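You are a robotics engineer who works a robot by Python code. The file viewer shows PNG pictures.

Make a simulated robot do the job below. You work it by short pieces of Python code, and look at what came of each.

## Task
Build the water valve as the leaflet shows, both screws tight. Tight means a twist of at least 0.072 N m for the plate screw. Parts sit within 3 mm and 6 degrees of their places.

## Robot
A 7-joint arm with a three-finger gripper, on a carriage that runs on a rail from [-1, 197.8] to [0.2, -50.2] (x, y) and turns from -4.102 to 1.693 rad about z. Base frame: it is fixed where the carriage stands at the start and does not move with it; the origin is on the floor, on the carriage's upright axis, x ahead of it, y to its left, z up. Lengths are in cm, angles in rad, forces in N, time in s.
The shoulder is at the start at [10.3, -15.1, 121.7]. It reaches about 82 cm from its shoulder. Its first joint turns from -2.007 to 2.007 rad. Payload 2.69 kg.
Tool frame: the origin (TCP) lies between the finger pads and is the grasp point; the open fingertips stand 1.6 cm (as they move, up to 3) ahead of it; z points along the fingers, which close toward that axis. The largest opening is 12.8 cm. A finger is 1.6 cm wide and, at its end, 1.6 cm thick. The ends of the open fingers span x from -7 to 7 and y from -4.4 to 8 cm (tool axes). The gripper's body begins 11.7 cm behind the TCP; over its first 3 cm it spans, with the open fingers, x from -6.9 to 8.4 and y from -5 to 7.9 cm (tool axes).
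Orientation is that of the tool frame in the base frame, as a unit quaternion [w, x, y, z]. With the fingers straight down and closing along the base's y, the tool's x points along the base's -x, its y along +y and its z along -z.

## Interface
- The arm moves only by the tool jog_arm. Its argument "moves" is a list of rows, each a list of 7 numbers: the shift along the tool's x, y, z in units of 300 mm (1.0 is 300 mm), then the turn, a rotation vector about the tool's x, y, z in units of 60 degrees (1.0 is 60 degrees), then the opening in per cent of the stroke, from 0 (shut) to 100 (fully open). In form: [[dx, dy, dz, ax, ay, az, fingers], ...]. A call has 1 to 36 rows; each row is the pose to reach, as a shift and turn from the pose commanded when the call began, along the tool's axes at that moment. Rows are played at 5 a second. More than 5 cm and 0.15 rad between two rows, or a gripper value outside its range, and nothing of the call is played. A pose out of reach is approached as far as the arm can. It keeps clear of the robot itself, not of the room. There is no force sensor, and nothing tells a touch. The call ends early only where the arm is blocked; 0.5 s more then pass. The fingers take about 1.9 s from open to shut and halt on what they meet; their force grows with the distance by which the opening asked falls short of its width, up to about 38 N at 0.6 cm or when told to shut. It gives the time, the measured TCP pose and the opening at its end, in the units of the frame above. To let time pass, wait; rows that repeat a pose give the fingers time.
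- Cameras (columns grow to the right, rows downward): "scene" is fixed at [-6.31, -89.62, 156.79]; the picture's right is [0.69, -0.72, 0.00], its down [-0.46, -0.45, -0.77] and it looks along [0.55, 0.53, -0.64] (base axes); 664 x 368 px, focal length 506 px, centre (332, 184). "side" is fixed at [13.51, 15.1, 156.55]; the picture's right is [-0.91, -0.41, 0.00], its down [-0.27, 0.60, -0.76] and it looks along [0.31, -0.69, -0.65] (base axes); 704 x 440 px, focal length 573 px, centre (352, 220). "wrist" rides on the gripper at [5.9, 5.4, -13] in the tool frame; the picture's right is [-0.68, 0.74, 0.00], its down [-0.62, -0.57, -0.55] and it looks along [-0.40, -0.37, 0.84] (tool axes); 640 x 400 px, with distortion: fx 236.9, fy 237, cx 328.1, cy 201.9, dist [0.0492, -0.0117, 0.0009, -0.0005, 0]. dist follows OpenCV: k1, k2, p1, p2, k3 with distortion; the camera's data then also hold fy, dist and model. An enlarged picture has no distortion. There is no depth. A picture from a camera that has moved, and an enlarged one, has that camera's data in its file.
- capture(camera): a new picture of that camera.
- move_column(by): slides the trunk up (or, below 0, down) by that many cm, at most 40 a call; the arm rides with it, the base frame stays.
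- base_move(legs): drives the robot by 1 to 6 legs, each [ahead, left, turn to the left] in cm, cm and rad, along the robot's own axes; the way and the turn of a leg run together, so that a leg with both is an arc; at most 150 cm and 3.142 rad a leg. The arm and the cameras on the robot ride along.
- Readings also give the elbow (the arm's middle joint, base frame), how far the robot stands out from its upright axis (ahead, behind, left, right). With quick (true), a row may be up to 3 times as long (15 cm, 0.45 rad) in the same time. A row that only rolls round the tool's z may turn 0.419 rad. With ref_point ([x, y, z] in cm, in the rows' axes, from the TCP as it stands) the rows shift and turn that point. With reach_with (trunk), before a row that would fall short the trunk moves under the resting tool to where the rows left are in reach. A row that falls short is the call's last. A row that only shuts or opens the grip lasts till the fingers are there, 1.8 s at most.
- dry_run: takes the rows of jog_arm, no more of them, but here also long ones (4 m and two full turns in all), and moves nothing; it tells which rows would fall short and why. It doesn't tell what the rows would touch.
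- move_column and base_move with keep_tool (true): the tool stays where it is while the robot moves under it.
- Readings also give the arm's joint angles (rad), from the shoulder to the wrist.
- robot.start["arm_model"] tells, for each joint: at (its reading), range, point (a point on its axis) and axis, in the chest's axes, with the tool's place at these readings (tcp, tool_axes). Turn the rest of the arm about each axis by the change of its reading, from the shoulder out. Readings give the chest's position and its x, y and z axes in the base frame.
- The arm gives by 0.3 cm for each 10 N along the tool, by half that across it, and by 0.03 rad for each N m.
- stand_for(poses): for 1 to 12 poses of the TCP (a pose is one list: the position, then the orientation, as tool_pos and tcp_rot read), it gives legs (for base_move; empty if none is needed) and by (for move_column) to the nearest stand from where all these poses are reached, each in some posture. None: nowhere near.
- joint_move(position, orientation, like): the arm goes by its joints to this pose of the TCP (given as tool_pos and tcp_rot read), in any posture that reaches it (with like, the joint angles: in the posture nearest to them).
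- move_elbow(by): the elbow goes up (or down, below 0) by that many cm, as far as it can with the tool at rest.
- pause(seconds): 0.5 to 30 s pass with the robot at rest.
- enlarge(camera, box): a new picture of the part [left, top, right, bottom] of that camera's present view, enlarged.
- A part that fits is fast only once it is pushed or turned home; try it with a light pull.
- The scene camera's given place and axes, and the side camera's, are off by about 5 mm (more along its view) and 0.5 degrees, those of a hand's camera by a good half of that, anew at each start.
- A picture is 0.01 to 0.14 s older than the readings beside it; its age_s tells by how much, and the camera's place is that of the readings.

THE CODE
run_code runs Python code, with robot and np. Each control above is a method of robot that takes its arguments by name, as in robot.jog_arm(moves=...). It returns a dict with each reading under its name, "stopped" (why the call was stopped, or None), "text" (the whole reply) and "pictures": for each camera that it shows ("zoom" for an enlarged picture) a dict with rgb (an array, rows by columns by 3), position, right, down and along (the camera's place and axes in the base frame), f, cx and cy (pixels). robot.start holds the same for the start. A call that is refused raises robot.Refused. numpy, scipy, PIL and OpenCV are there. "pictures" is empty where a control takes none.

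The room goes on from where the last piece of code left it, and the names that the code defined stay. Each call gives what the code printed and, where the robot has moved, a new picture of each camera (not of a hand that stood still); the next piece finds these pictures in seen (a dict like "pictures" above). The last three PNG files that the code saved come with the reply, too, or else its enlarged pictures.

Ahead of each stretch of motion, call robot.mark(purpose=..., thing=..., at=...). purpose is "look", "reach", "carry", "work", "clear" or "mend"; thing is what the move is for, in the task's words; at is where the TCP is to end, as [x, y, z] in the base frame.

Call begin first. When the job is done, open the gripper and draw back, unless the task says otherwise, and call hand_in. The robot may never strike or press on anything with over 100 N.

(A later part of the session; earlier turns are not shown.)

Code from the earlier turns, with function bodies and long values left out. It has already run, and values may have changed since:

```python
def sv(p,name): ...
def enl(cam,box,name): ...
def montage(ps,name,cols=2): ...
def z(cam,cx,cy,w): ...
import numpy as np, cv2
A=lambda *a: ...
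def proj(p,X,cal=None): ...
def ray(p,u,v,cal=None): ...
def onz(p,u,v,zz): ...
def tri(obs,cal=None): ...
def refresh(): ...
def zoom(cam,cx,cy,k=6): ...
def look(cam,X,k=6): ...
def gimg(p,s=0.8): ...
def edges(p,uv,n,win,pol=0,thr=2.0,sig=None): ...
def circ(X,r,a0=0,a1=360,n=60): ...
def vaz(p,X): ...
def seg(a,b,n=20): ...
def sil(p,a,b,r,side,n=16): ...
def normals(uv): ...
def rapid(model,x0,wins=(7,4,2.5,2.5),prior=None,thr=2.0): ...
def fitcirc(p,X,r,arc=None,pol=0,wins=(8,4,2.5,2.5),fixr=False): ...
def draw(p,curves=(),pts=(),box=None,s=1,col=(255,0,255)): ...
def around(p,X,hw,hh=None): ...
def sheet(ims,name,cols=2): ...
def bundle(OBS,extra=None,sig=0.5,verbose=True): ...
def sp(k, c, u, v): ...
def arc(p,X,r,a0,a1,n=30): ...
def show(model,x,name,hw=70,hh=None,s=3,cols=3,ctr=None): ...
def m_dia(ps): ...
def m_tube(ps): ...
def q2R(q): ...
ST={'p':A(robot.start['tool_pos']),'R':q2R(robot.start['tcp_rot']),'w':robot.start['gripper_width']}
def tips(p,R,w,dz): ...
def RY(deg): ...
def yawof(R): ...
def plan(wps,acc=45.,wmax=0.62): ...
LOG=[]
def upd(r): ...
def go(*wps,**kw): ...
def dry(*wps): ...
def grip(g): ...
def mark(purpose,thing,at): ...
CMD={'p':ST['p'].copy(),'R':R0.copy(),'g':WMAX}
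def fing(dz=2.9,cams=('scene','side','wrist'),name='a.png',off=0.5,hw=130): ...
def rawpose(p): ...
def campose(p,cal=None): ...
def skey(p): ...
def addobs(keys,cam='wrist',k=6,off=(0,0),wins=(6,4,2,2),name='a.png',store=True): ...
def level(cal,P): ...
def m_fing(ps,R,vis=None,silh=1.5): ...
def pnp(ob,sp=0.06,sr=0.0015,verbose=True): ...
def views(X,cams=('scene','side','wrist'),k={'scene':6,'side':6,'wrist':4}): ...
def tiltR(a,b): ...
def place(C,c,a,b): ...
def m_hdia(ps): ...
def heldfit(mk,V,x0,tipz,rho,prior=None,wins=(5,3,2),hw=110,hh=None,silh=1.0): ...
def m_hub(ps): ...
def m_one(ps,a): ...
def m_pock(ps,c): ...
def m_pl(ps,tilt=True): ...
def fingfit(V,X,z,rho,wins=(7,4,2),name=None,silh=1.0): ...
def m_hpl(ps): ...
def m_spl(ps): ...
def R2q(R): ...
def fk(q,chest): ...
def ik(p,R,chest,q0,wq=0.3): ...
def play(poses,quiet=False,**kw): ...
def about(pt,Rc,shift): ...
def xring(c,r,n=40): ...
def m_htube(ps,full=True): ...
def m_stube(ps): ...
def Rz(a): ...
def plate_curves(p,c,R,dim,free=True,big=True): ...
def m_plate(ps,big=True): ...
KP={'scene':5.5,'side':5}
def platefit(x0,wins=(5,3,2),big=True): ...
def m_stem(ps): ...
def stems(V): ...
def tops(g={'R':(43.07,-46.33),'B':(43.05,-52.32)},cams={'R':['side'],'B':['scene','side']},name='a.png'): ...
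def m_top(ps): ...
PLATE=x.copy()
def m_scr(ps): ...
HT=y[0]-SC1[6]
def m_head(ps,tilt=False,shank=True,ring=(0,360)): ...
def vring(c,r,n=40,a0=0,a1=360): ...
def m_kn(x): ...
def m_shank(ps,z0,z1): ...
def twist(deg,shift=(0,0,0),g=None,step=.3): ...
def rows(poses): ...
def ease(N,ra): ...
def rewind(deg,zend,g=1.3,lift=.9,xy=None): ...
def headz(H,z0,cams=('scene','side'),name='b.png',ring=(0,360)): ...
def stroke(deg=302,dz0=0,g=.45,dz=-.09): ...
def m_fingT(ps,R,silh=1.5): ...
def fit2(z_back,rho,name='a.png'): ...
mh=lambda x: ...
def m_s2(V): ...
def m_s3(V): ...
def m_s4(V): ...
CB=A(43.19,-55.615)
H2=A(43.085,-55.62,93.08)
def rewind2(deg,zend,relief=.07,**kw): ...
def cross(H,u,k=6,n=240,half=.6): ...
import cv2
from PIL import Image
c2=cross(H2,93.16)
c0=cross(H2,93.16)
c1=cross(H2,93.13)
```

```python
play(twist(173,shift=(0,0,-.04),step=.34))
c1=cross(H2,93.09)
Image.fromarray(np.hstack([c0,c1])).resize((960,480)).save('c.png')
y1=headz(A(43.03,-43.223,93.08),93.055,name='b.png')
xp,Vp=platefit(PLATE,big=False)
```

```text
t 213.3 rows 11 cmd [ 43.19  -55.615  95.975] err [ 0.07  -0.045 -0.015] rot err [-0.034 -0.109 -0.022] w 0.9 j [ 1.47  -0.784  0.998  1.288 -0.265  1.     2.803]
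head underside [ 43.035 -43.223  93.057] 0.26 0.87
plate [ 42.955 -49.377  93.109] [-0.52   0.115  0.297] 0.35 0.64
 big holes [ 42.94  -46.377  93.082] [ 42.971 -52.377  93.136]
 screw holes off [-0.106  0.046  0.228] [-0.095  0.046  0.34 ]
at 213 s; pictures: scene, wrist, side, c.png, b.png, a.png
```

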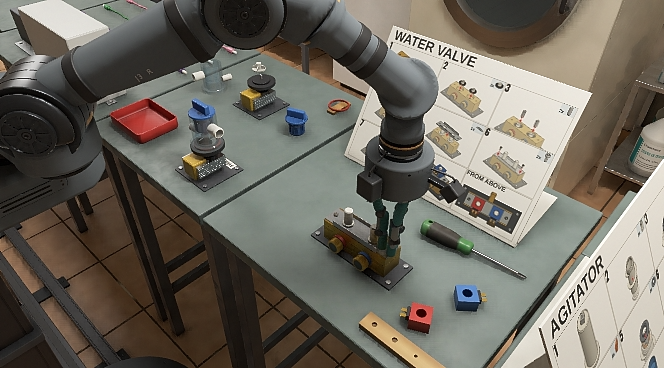

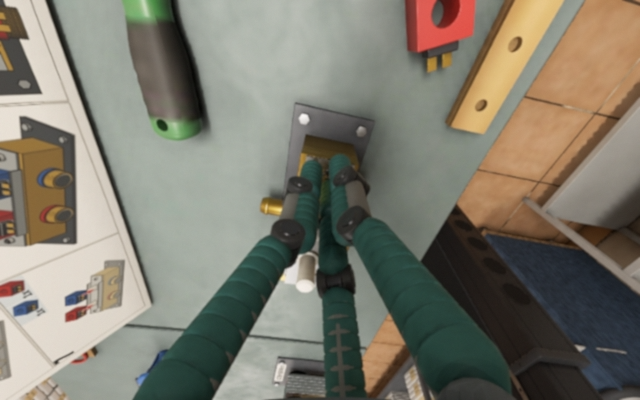

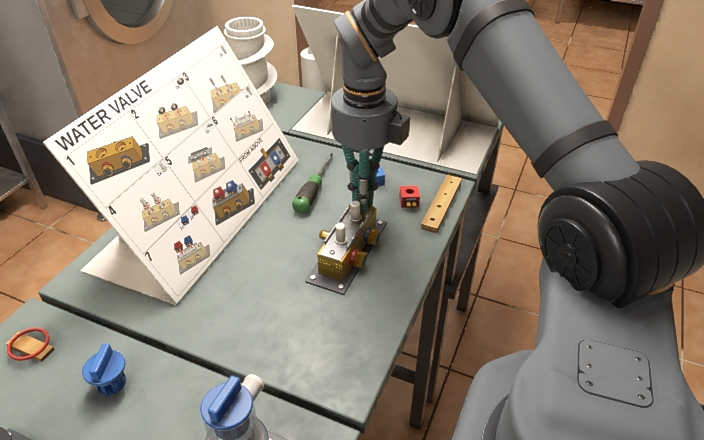

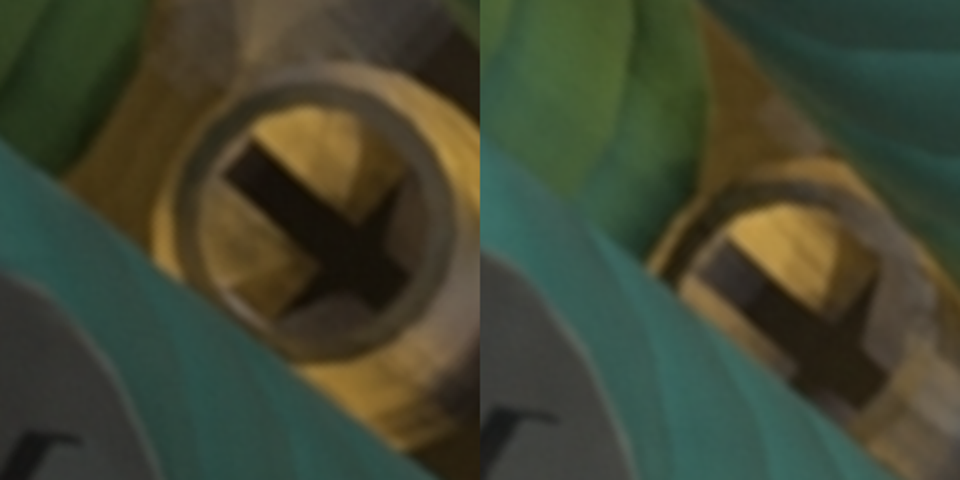

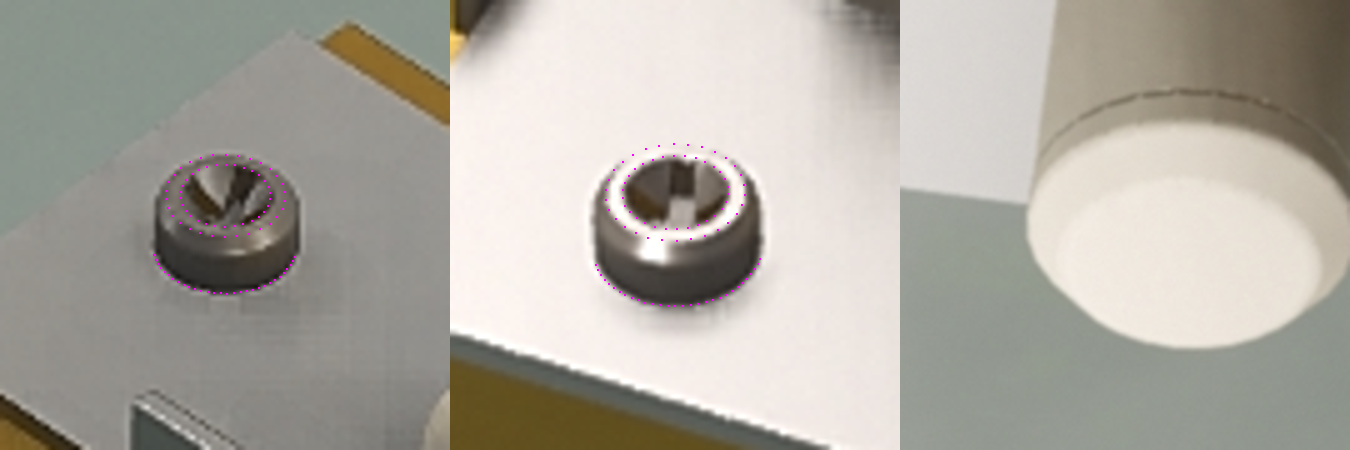

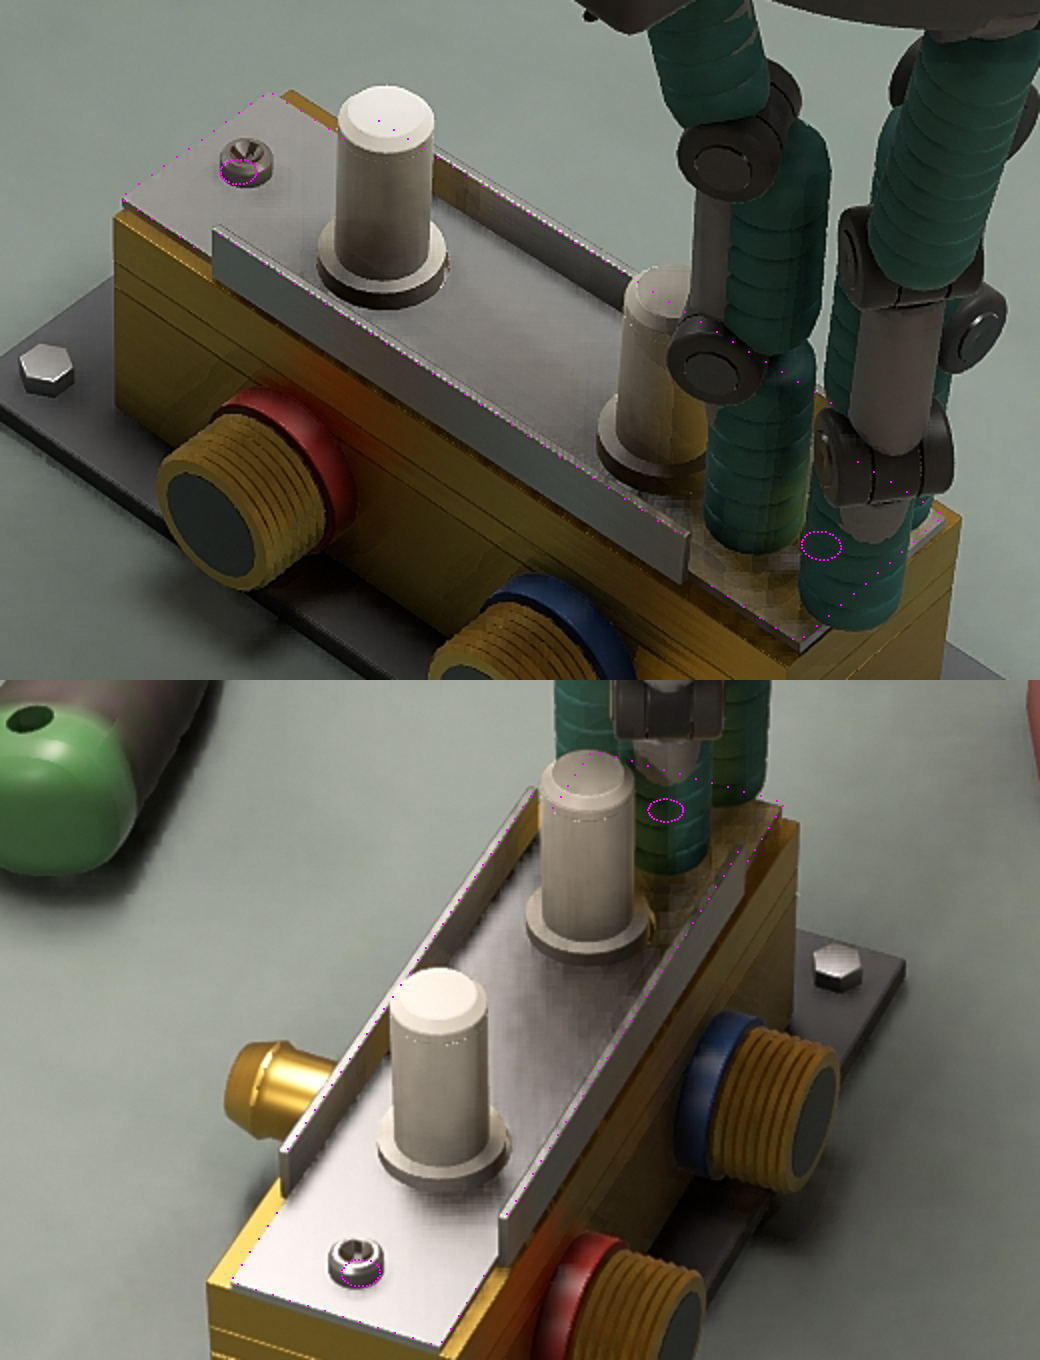

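```python
play(rewind2(310,96.0,relief=.06,xy=CB),quiet=True)
y=headz(H2,93.095); c0=cross(H2,93.095)
play(stroke(137,g=.25,dz=-.03))
c1=cross(H2,93.07); y=headz(H2,93.07,name='c.png')
Image.fromarray(np.hstack([c0,c1])).resize((960,480)).save('a.png')
```

```text
head underside [ 43.083 -55.615  93.098] 0.28 0.61
t 221.6 rows 11 cmd [ 43.19  -55.615  95.97 ] err [ 0.07  -0.055 -0.02 ] rot err [ 0.     0.    -0.198] w 0.89 j [ 1.513 -0.838  1.023  1.244 -0.272  1.023 -0.213]
head underside [ 43.102 -55.616  93.054] 0.44 0.56
at 222 s; pictures: scene, wrist, side, b.png, c.png, a.png
```

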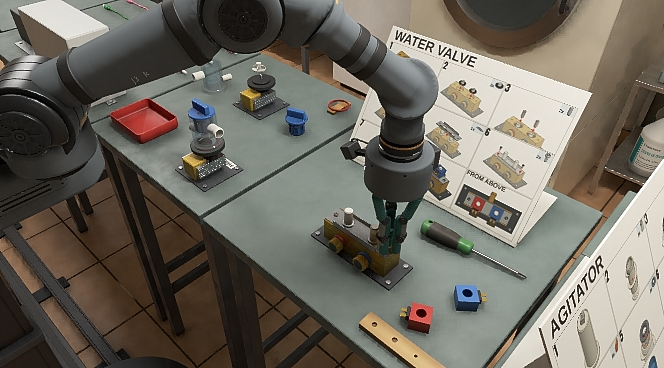

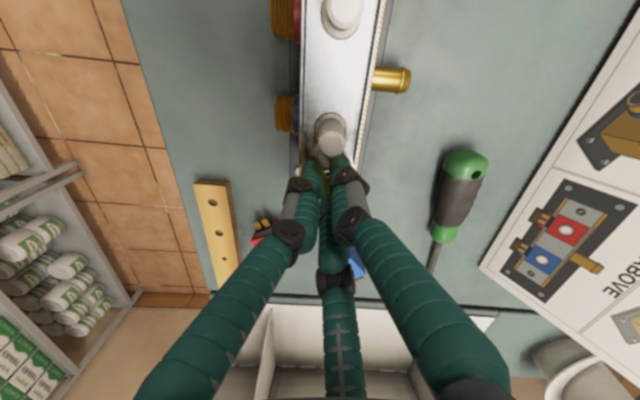

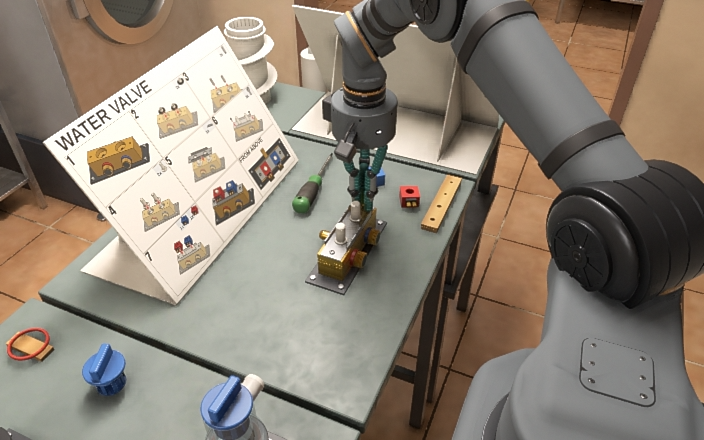

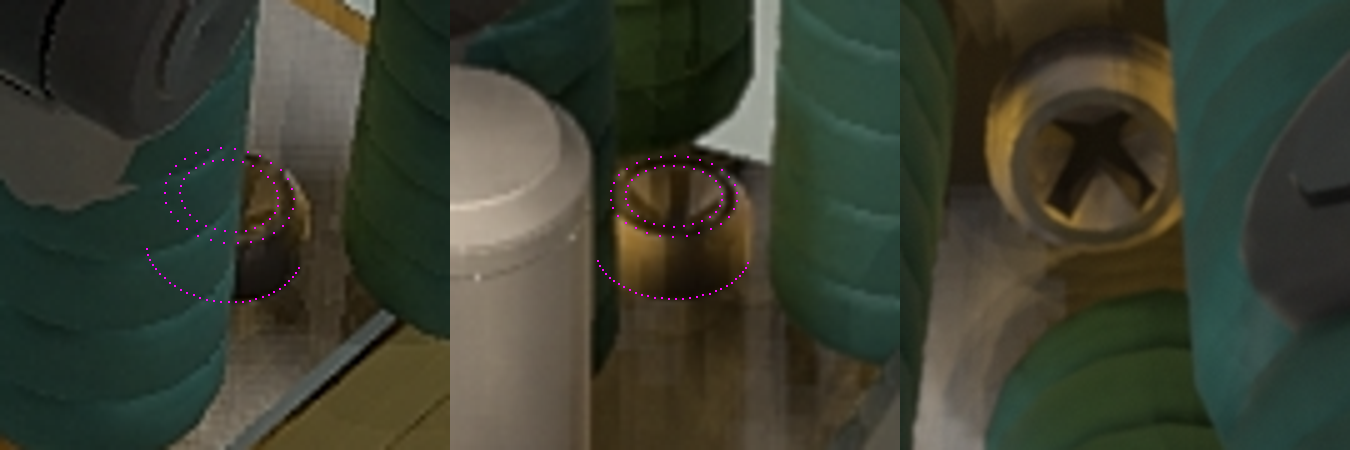

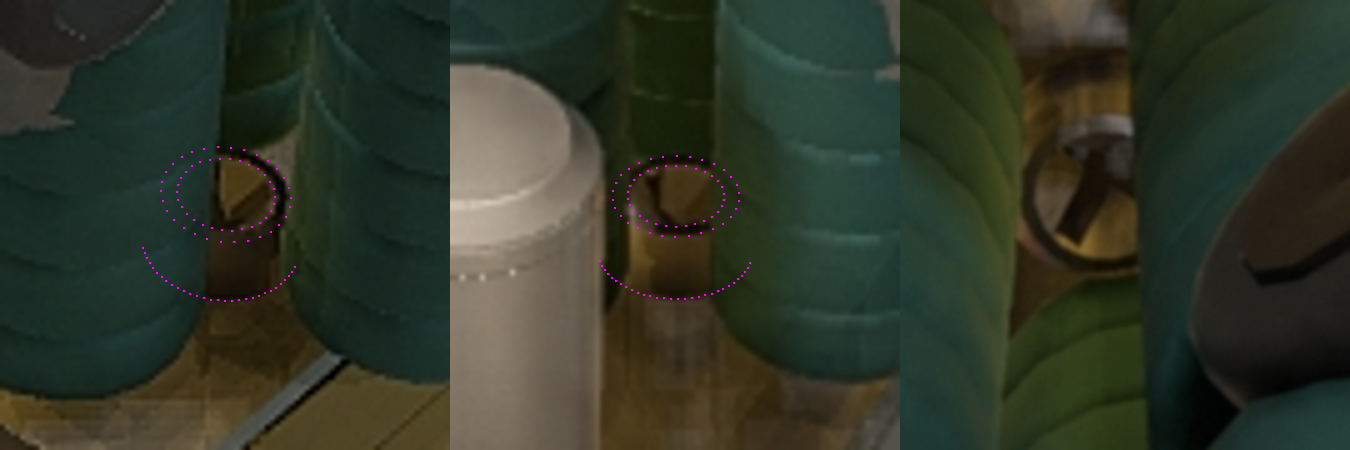

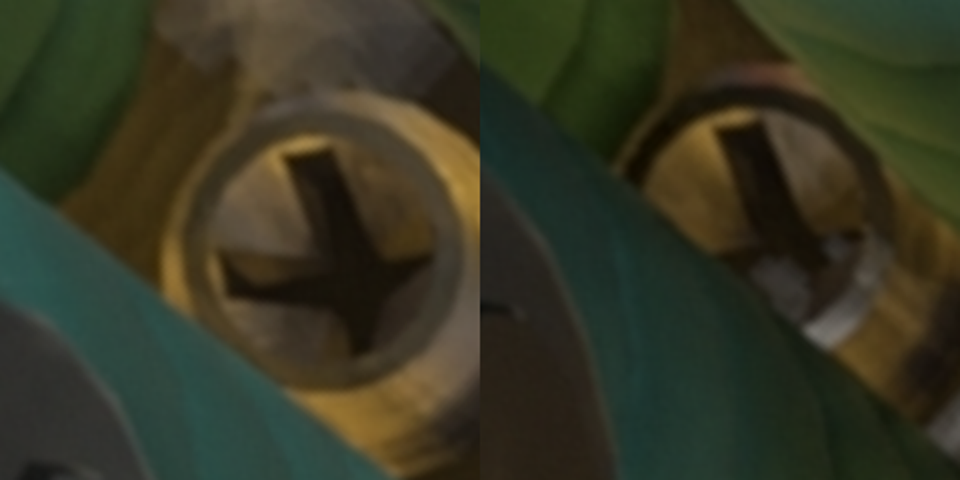

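```python
play(twist(60,shift=(0,0,-.01),step=.25),quiet=True)
c2=cross(H2,93.05)
play(twist(60,shift=(0,0,-.01),step=.25))
c3=cross(H2,93.04); y=headz(H2,93.04,name='c.png')
Image.fromarray(np.hstack([c0,c1,c2,c3])).resize((1600,400)).save('a.png')
```

```text
t 224.9 rows 7 cmd [ 43.19  -55.615  95.95 ] err [ 0.12  -0.105 -0.01 ] rot err [-0.131  0.095  0.058] w 0.89 j [ 1.494 -0.817  1.012  1.269 -0.271  1.004  1.881]
head underside [ 43.095 -55.618  93.035] 0.31 0.54
at 225 s; pictures: scene, wrist, side, c.png, a.png
```

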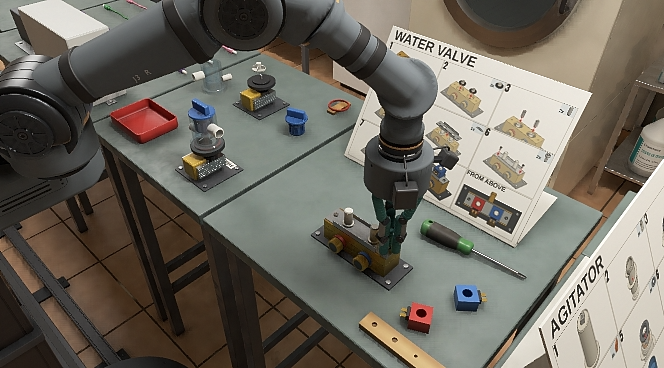

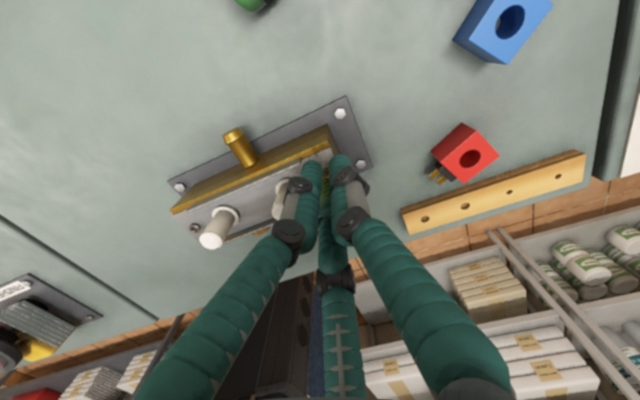

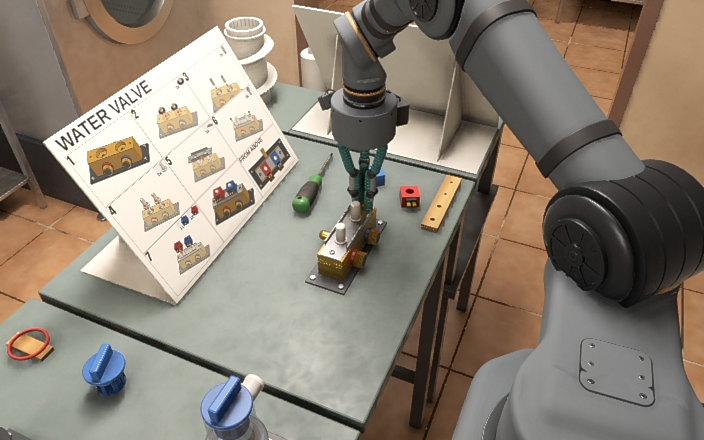

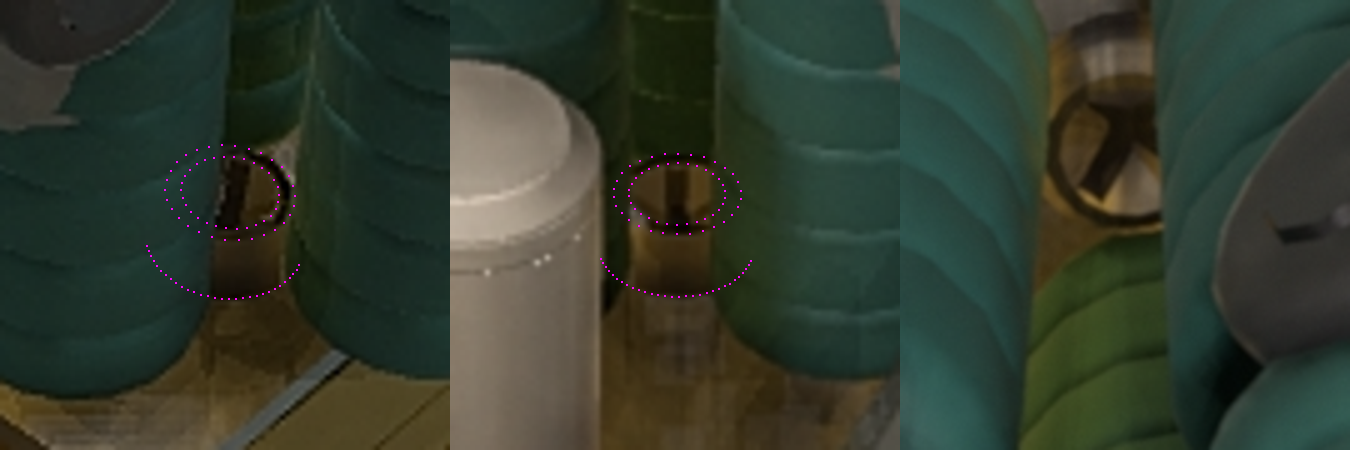

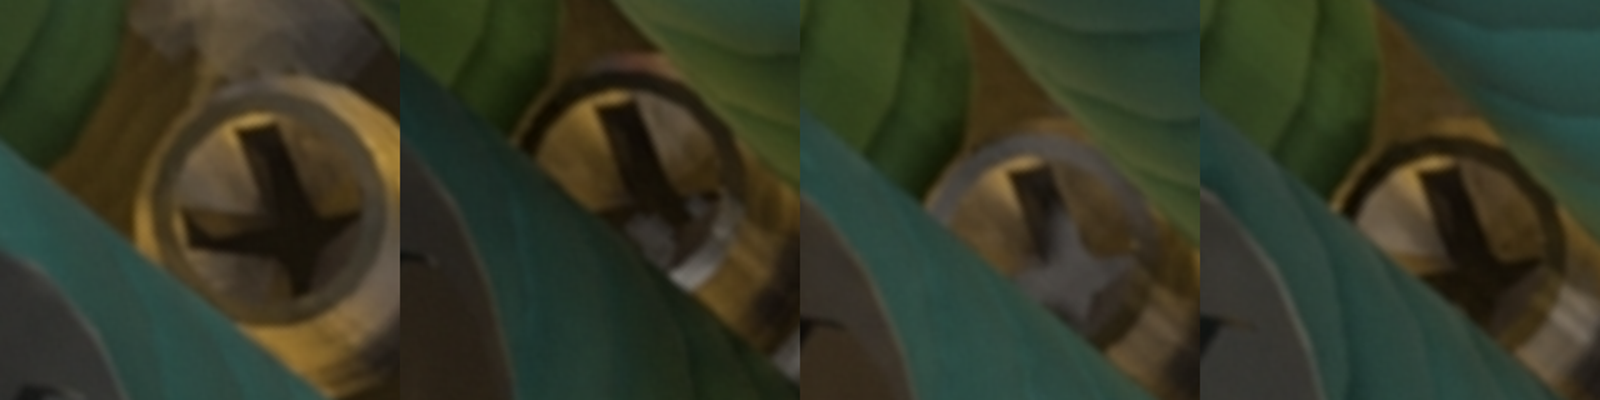

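```python
play(twist(53,shift=(0,0,-.01),step=.25),quiet=True)
c4=cross(H2,93.025)
play(rewind2(310,95.94,relief=.04,xy=CB))
y=headz(H2,93.025,name='c.png'); c5=cross(H2,93.025)
Image.fromarray(np.hstack([c3,c4,c5])).resize((1200,400)).save('b.png')
V=views(A(43.09,-55.615,94),('scene','side')); xf=fingfit(V,A(43.09,-55.615),93.23,1.45)
Vq=views([43.06,-49.4,92.9],('scene','side'),KP); sheet([draw(Vq[c],box=around(Vq[c],A(43.06,-49.4,92.9),260,170),s=2.5) for c in Vq],'a.png',1)
```

```text
t 231.4 rows 23 cmd [ 43.19  -55.615  95.94 ] err [ 0.09  -0.085 -0.03 ] rot err [ 0.007 -0.162 -0.056] w 1.25 j [ 1.518 -0.845  1.028  1.248 -0.269  1.011 -2.604]
head underside [ 43.086 -55.615  93.023] 0.45 0.61
fingers [ 43.06  -55.591  93.179   1.43    0.001] 0.22 0.73 vs cmd [-0.13   0.024 -2.761]
at 231 s; pictures: scene, wrist, side, c.png, b.png, a.png
```

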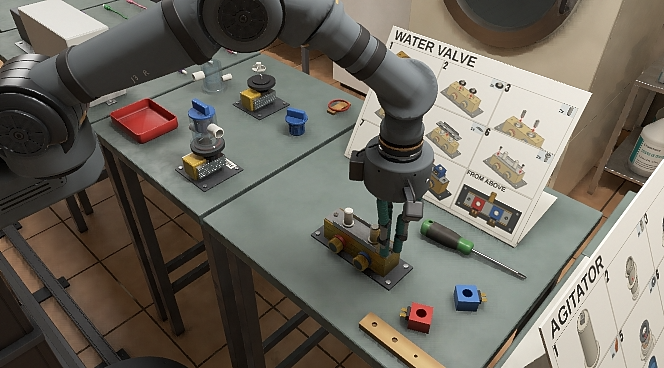

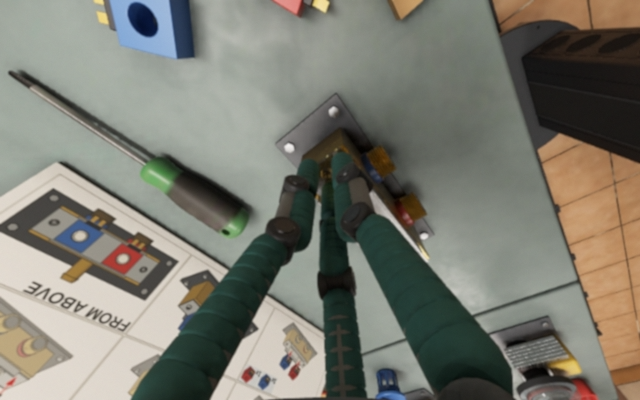

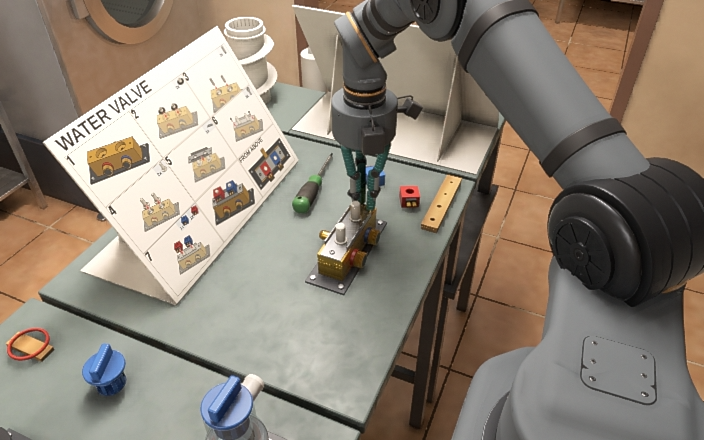

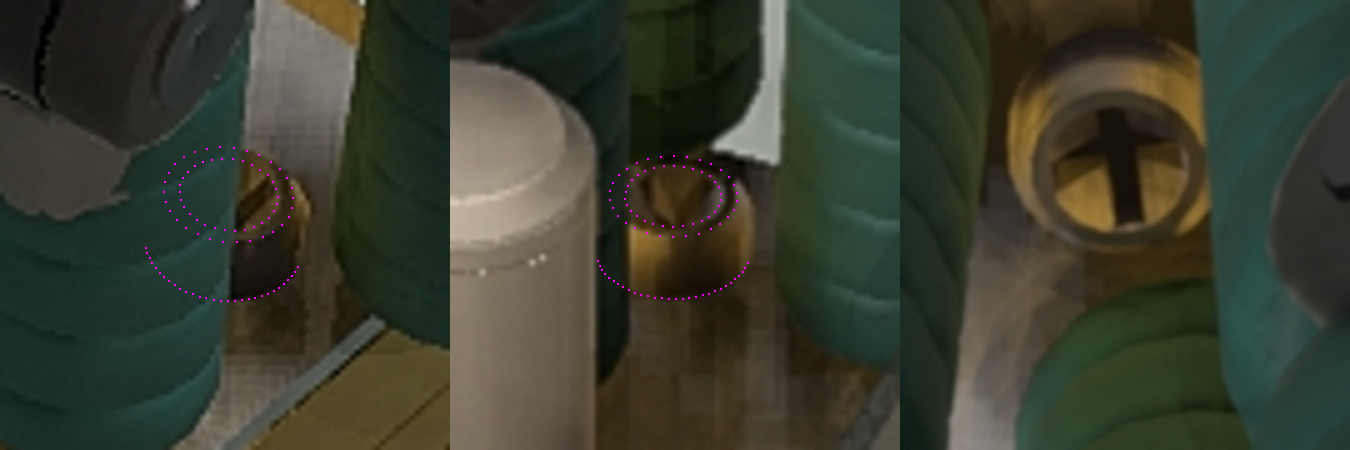

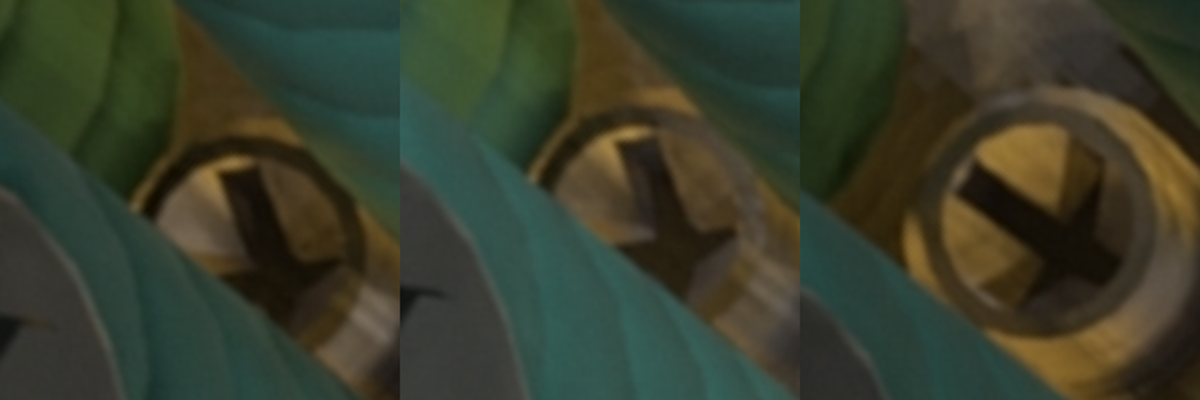

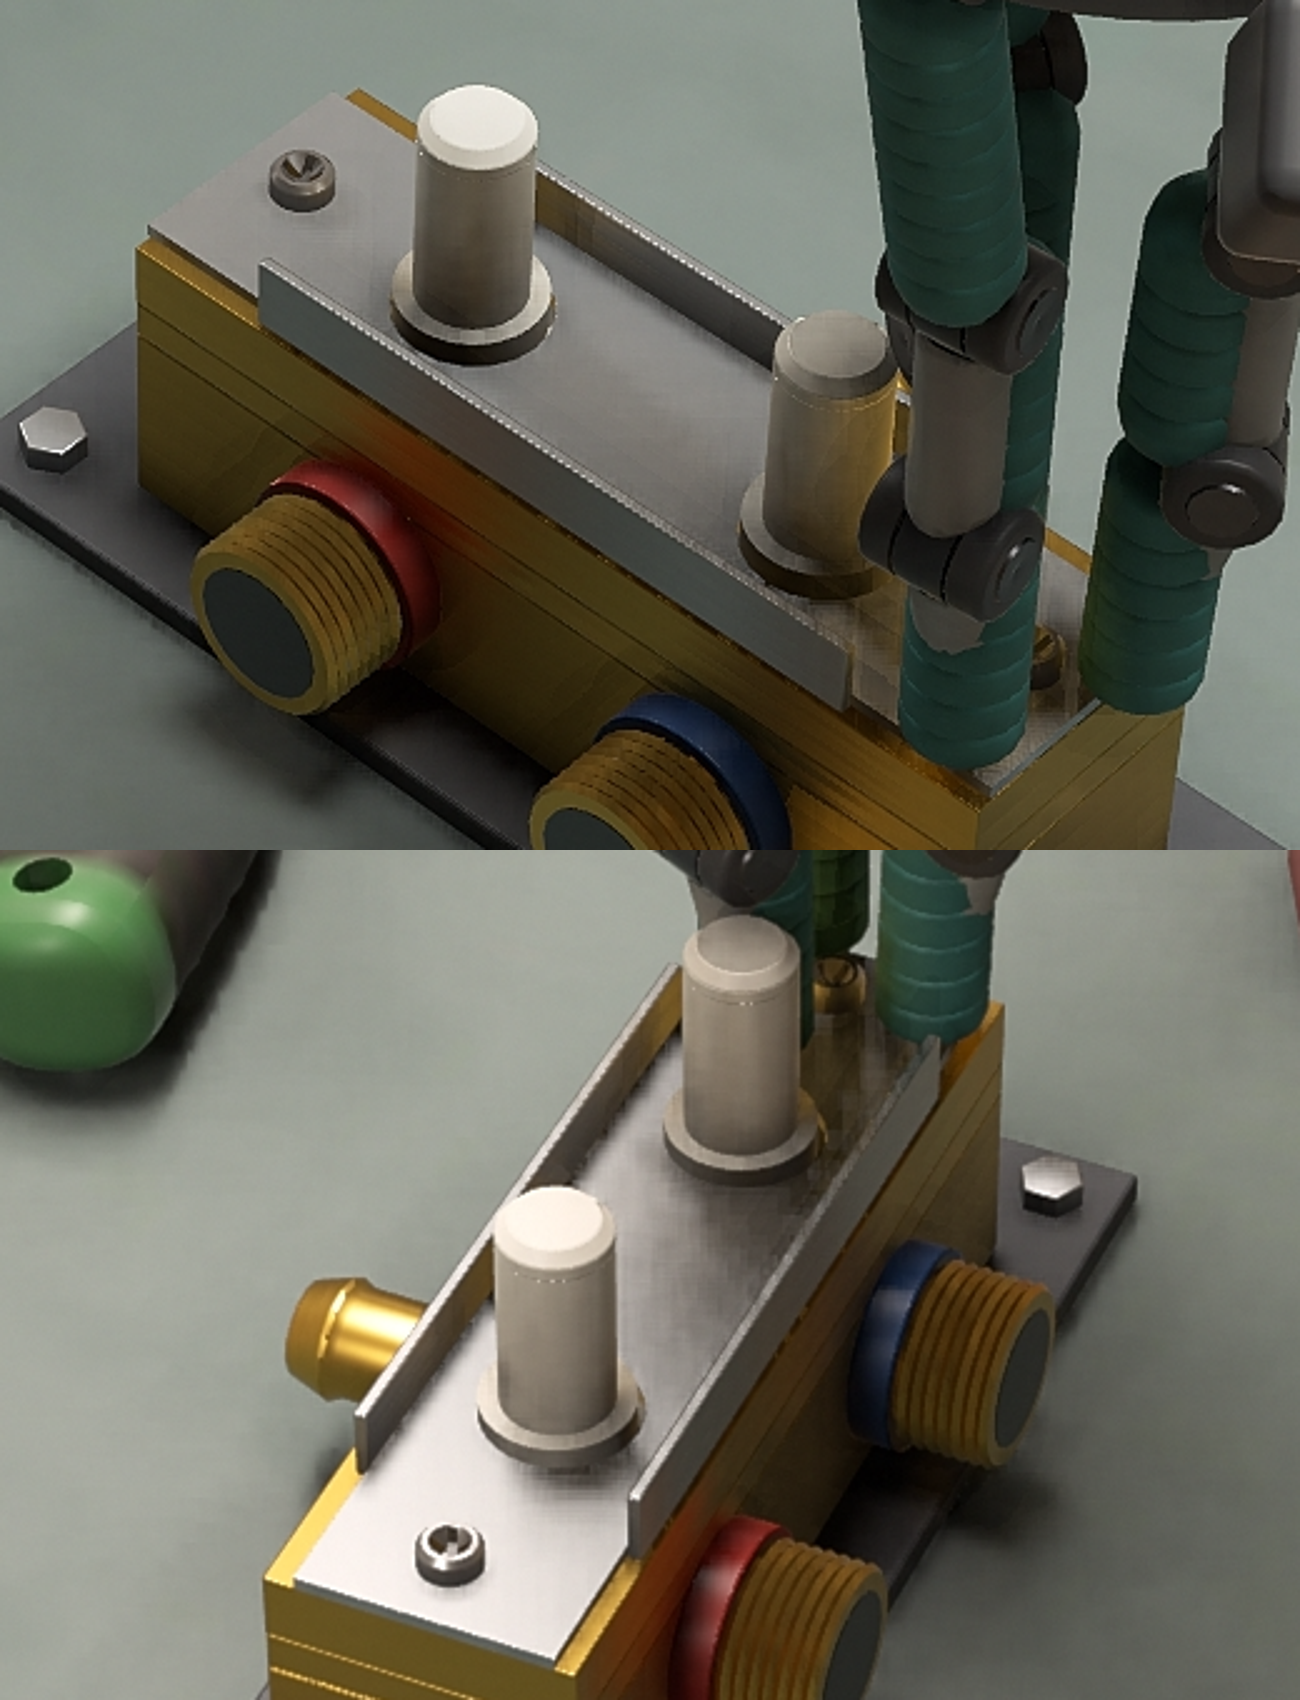

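```python
play(stroke(137,dz0=.05,g=.25,dz=-.03))
c1=cross(H2,92.995); y=headz(H2,92.995,name='c.png')
Image.fromarray(np.hstack([c5,c1])).resize((960,480)).save('a.png')
```

```text
t 234.7 rows 12 cmd [ 43.19  -55.615  95.96 ] err [ 0.12  -0.115  0.03 ] rot err [ 0.214 -0.082  0.164] w 0.81 j [ 1.527 -0.853  1.031  1.23  -0.271  1.028 -0.22 ]
head underside [ 43.089 -55.618  93.03 ] 0.22 0.56
at 235 s; pictures: scene, wrist, side, c.png, a.png
```

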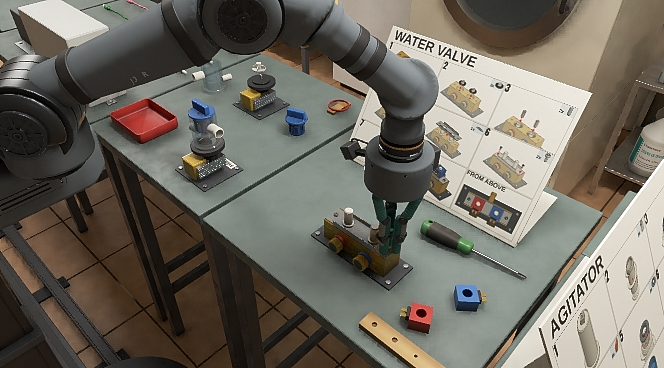

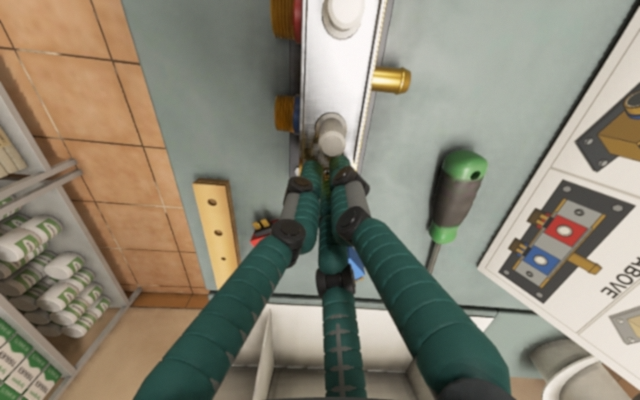

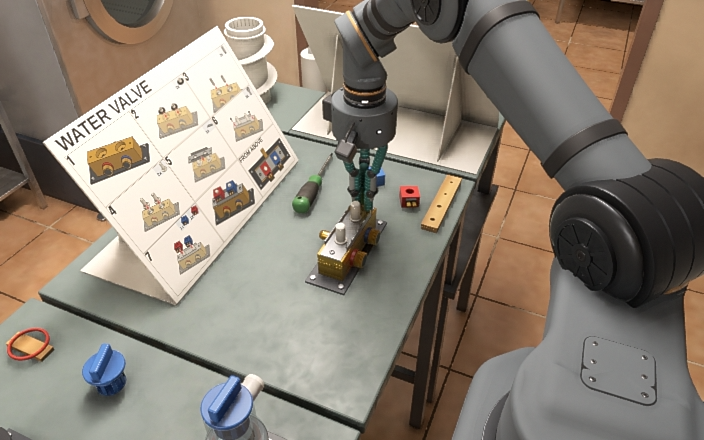

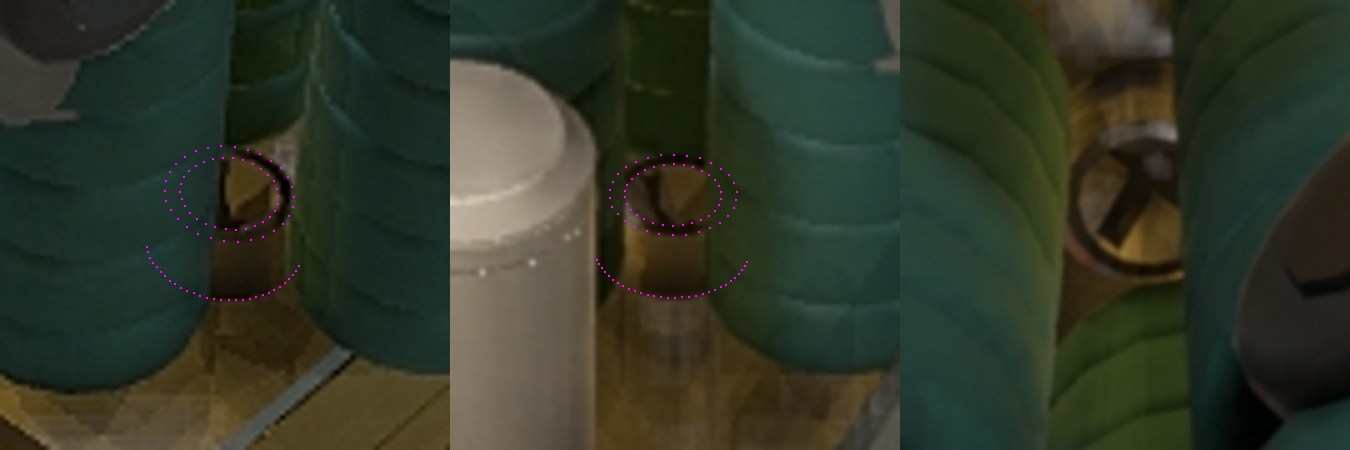

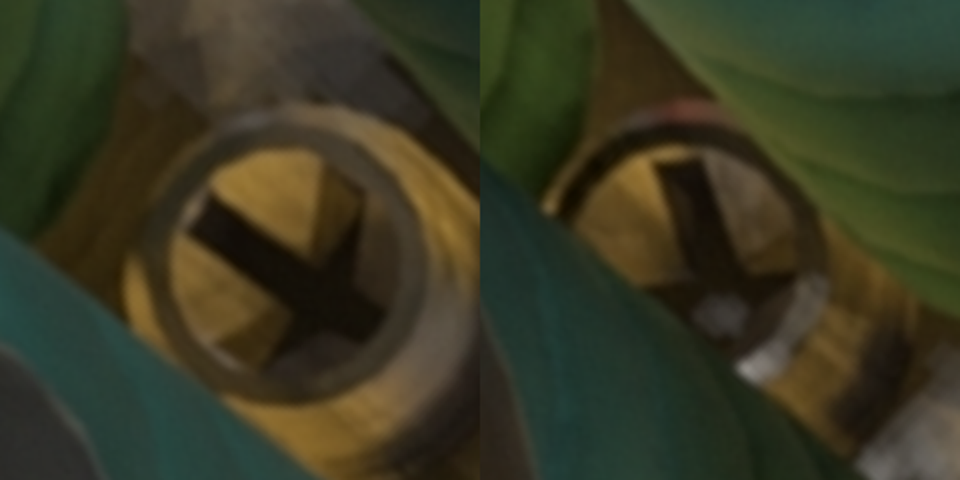

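```python
V=views(A(43.09,-55.615,94),('scene','side')); xf=fingfit(V,A(43.09,-55.615),93.3,1.21,name='a.png')
for l in LOG[-14:]: print(l[0],l[1],round(yawof(l[2]),1),l[3],l[6],l[4])
```

```text
fingers [ 43.1   -55.612  93.312   1.185  -0.004] 0.24 0.62 vs cmd [-0.09   0.003 -2.648]
187.4 [ 43.19  -55.615  96.08 ] 95.0 1.3 1.28 [ 43.16 -55.83  96.08]
192.5 [ 43.19  -55.615  96.01 ] 145.0 0.45 0.89 [ 43.16 -55.65  96.05]
197.7 [ 43.19  -55.615  96.08 ] 95.0 1.3 1.29 [ 43.27 -55.79  96.23]
202.3 [ 43.19  -55.615  96.01 ] 145.0 0.45 0.84 [ 43.26 -55.78  96.18]
207.5 [ 43.19  -55.615  96.05 ] 95.0 1.3 1.23 [ 43.3  -55.77  96.21]
210.6 [ 43.19  -55.615  96.015] -42.0 0.45 0.9 [ 43.27 -55.68  95.99]
213.3 [ 43.19  -55.615  95.975] 145.0 0.45 0.9 [ 43.26 -55.66  95.96]
218.3 [ 43.19  -55.615  96.   ] 95.0 1.3 1.28 [ 43.29 -55.63  95.99]
221.6 [ 43.19  -55.615  95.97 ] -42.0 0.25 0.89 [ 43.26 -55.67  95.95]
223.2 [ 43.19  -55.615  95.96 ] -102.0 0.25 0.89 [ 43.31 -55.72  95.95]
224.9 [ 43.19  -55.615  95.95 ] -162.0 0.25 0.89 [ 43.31 -55.72  95.94]
226.4 [ 43.19  -55.615  95.94 ] 145.0 0.25 0.86 [ 43.31 -55.72  95.93]
231.4 [ 43.19  -55.615  95.94 ] 95.0 1.3 1.25 [ 43.28 -55.7   95.91]
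234.7 [ 43.19  -55.615  95.96 ] -42.0 0.25 0.81 [ 43.31 -55.73  95.99]
at 235 s; pictures: a.png
```

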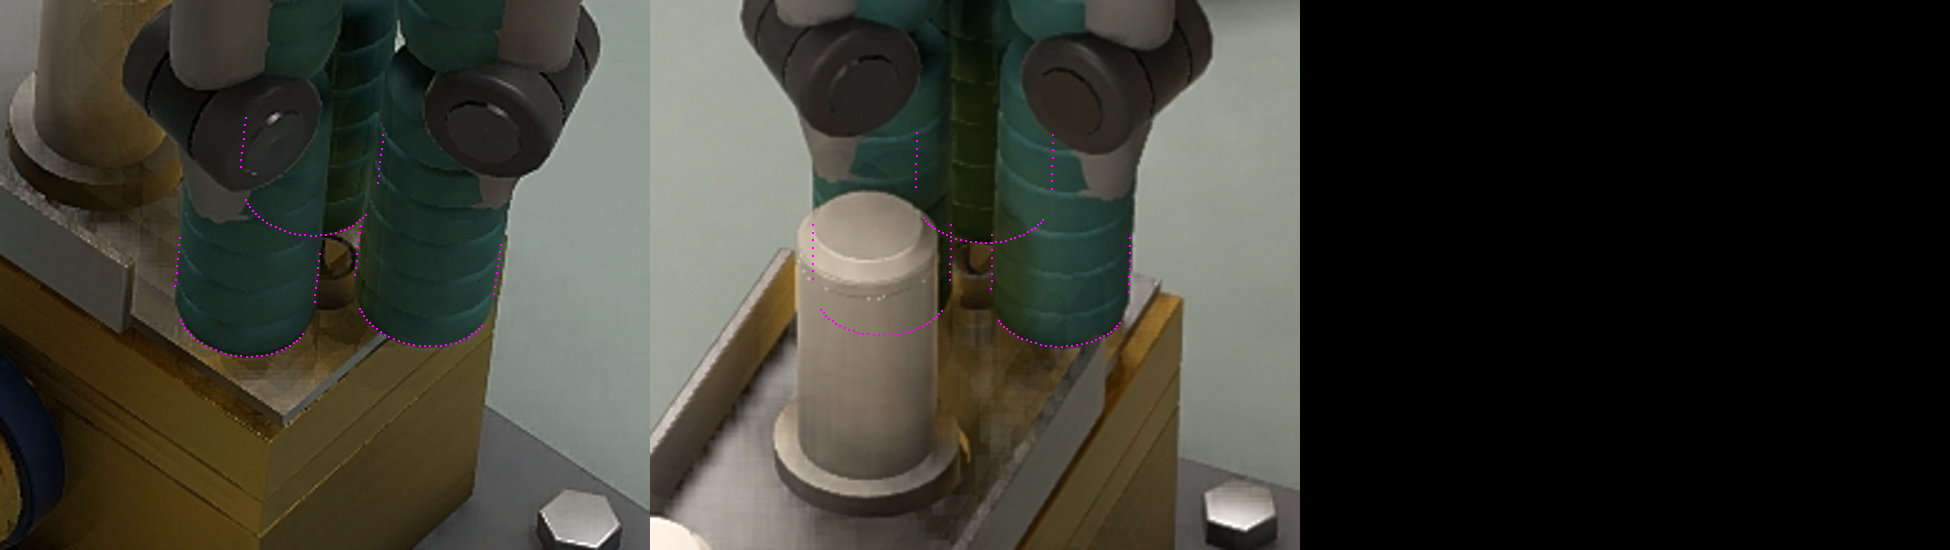

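```python
a=robot.enlarge(camera='side',box=[215,95,285,150])['pictures']['zoom']['rgb']
b=robot.enlarge(camera='scene',box=[470,135,555,195])['pictures']['zoom']['rgb']
c=robot.enlarge(camera='side',box=[160,130,305,290])['pictures']['zoom']['rgb']
d=robot.enlarge(camera='scene',box=[435,170,535,235])['pictures']['zoom']['rgb']
sheet([Image.fromarray(x) for x in (a,b,c,d)],'a.png',2)
```

```text
at 235 s; pictures: a.png
```

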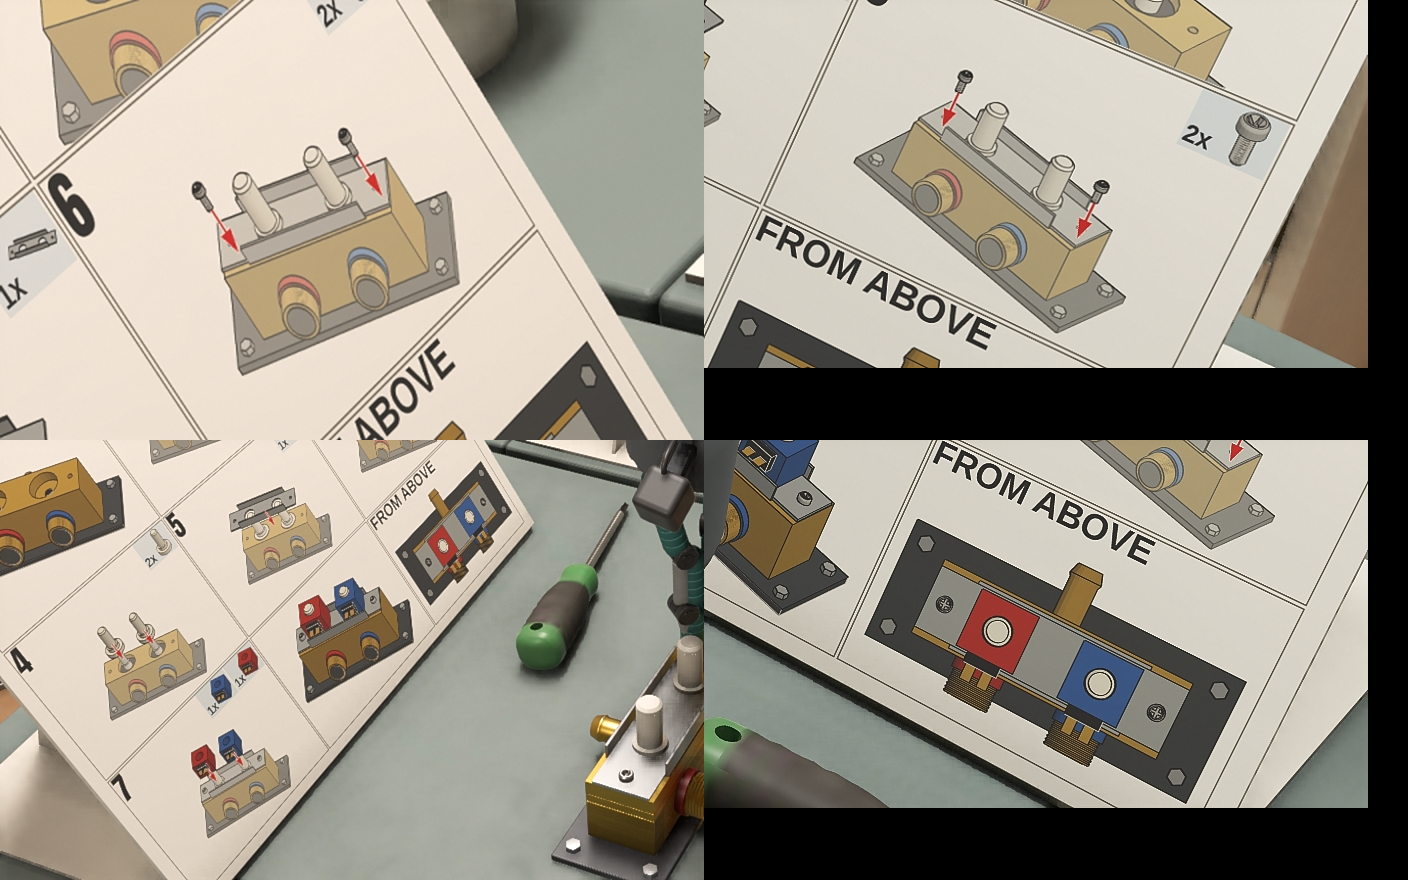

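```python
BX=[[0,0,320,200],[320,0,640,200],[0,150,320,350],[320,150,640,350]]
def wshots(): return [robot.enlarge(camera='wrist',box=b)['pictures']['zoom'] for b in BX]
W0=wshots(); j0=ST['j'].copy()
play([(CMD['p'].copy(),CMD['R'],1.0)])
W1=wshots(); print(ST['j']-j0)
print({k:(v if k!='rgb' else v.shape) for k,v in W0[0].items()})
def wmotion(Wa,Wb,zplane=88.5,name=None):
    """small rigid motion of the hand between two sets of wrist pictures (base axes, about the TCP)"""
    Xs=[];Ms=[];rows_=[];rhs=[];ims=[]
    for a,b in zip(Wa,Wb):
        ga=cv2.cvtColor(a['rgb'],cv2.COLOR_RGB2GRAY); gb=cv2.cvtColor(b['rgb'],cv2.COLOR_RGB2GRAY)
        ga=cv2.GaussianBlur(ga,(0,0),1.); gb=cv2.GaussianBlur(gb,(0,0),1.)
        hsv=cv2.cvtColor(a['rgb'],cv2.COLOR_RGB2HSV); fing=((hsv[...,0]>70)&(hsv[...,0]<100)&(hsv[...,1]>110)).astype(np.uint8)
        fing=cv2.morphologyEx(fing,cv2.MORPH_OPEN,np.ones((5,5),np.uint8)); mask=(1-cv2.dilate(fing,np.ones((71,71),np.uint8))).astype(np.uint8)
        pts=cv2.goodFeaturesToTrack(ga,120,.02,12,mask=mask,blockSize=7)
        if pts is None: continue
        q,st,er=cv2.calcOpticalFlowPyrLK(ga,gb,pts,None,winSize=(21,21),maxLevel=2,criteria=(3,50,.002))
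        C=A(a['position']); r,d,al=A(a['right']),A(a['down']),A(a['along']); f=a['f']; im=a['rgb'].copy()
        for (u,v),(u2,v2),s in zip(pts[:,0],q[:,0],st[:,0]):
            if not s: continue
            ray=al+r*(u-a['cx'])/f+d*(v-a['cy'])/f
            if ray[2]>-.2: continue
            X=C+ray*(zplane-C[2])/ray[2]
            if X[0]<28.5: X=C+ray*(0-C[2])/ray[2]
            elif X[0]>63: 
                n=A(26,0,-14.5); X=C+ray*(n@(A(63,0,88)-C))/(n@ray)
            elif X[1]<-77: continue
            elif 40<X[0]<47 and -57<X[1]<-38: X=C+ray*(93-C[2])/ray[2]
            D=X-C; Z=D@al; Ju=f*(r-al*(D@r)/Z)/Z; Jv=f*(d-al*(D@d)/Z)/Z; Lv=X-CMD['p']
            for J,e in ((Ju,u2-u),(Jv,v2-v)): rows_.append(np.r_[-J,-np.cross(Lv,J)]); rhs.append(e)
            cv2.line(im,(int(u),int(v)),(int(u+10*(u2-u)),int(v+10*(v2-v))),(255,0,255),1); cv2.circle(im,(int(u),int(v)),2,(255,255,0),-1)
        ims.append(Image.fromarray(im))
    M=np.array(rows_); e=np.array(rhs); w=np.ones(len(e))
    for it in range(12):
        x=np.linalg.lstsq(M*w[:,None],e*w,rcond=None)[0]; res=e-M@x; s=1.5*np.median(abs(res))+1e-3; w=1/np.sqrt(1+(res/(2*s))**2)**2
    cov=np.linalg.inv((M*w[:,None]).T@(M*w[:,None]))*s*s
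    print('shift cm',np.round(x[:3],4),'turn mrad',np.round(x[3:]*1e3,2),'+-',np.round(np.sqrt(np.diag(cov))[3:]*1e3,2),'n',len(e)//2,'res',round(s,3))
    if name: sheet(ims,name,2)
    return x
x=wmotion(W0,W1,name='a.png')
```

```text
t 236.2 rows 1 cmd [ 43.19  -55.615  95.96 ] err [ 0.1   -0.135  0.04 ] rot err [ 0.214 -0.082  0.164] w 0.95 j [ 1.529 -0.855  1.031  1.232 -0.271  1.028 -0.22 ]
[ 0.002 -0.002  0.     0.002  0.     0.     0.   ]
{'position': array([ 42.4 , -47.76, 109.11]), 'right': array([0.995, 0.097, 0.002]), 'down': array([ 0.08 , -0.834,  0.545]), 'along': array([ 0.055, -0.543, -0.838]), 'f': 482.7, 'cx': 645.7, 'cy': 400.5, 'age_s': 0.025, 'rgb': (397, 640, 3)}
shift cm [-0.024 -0.015  0.017] turn mrad [-0.38 -0.44 -0.38] +- [0.04 0.02 0.02] n 388 res 0.144
at 236 s; pictures: scene, wrist, side, a.png
```

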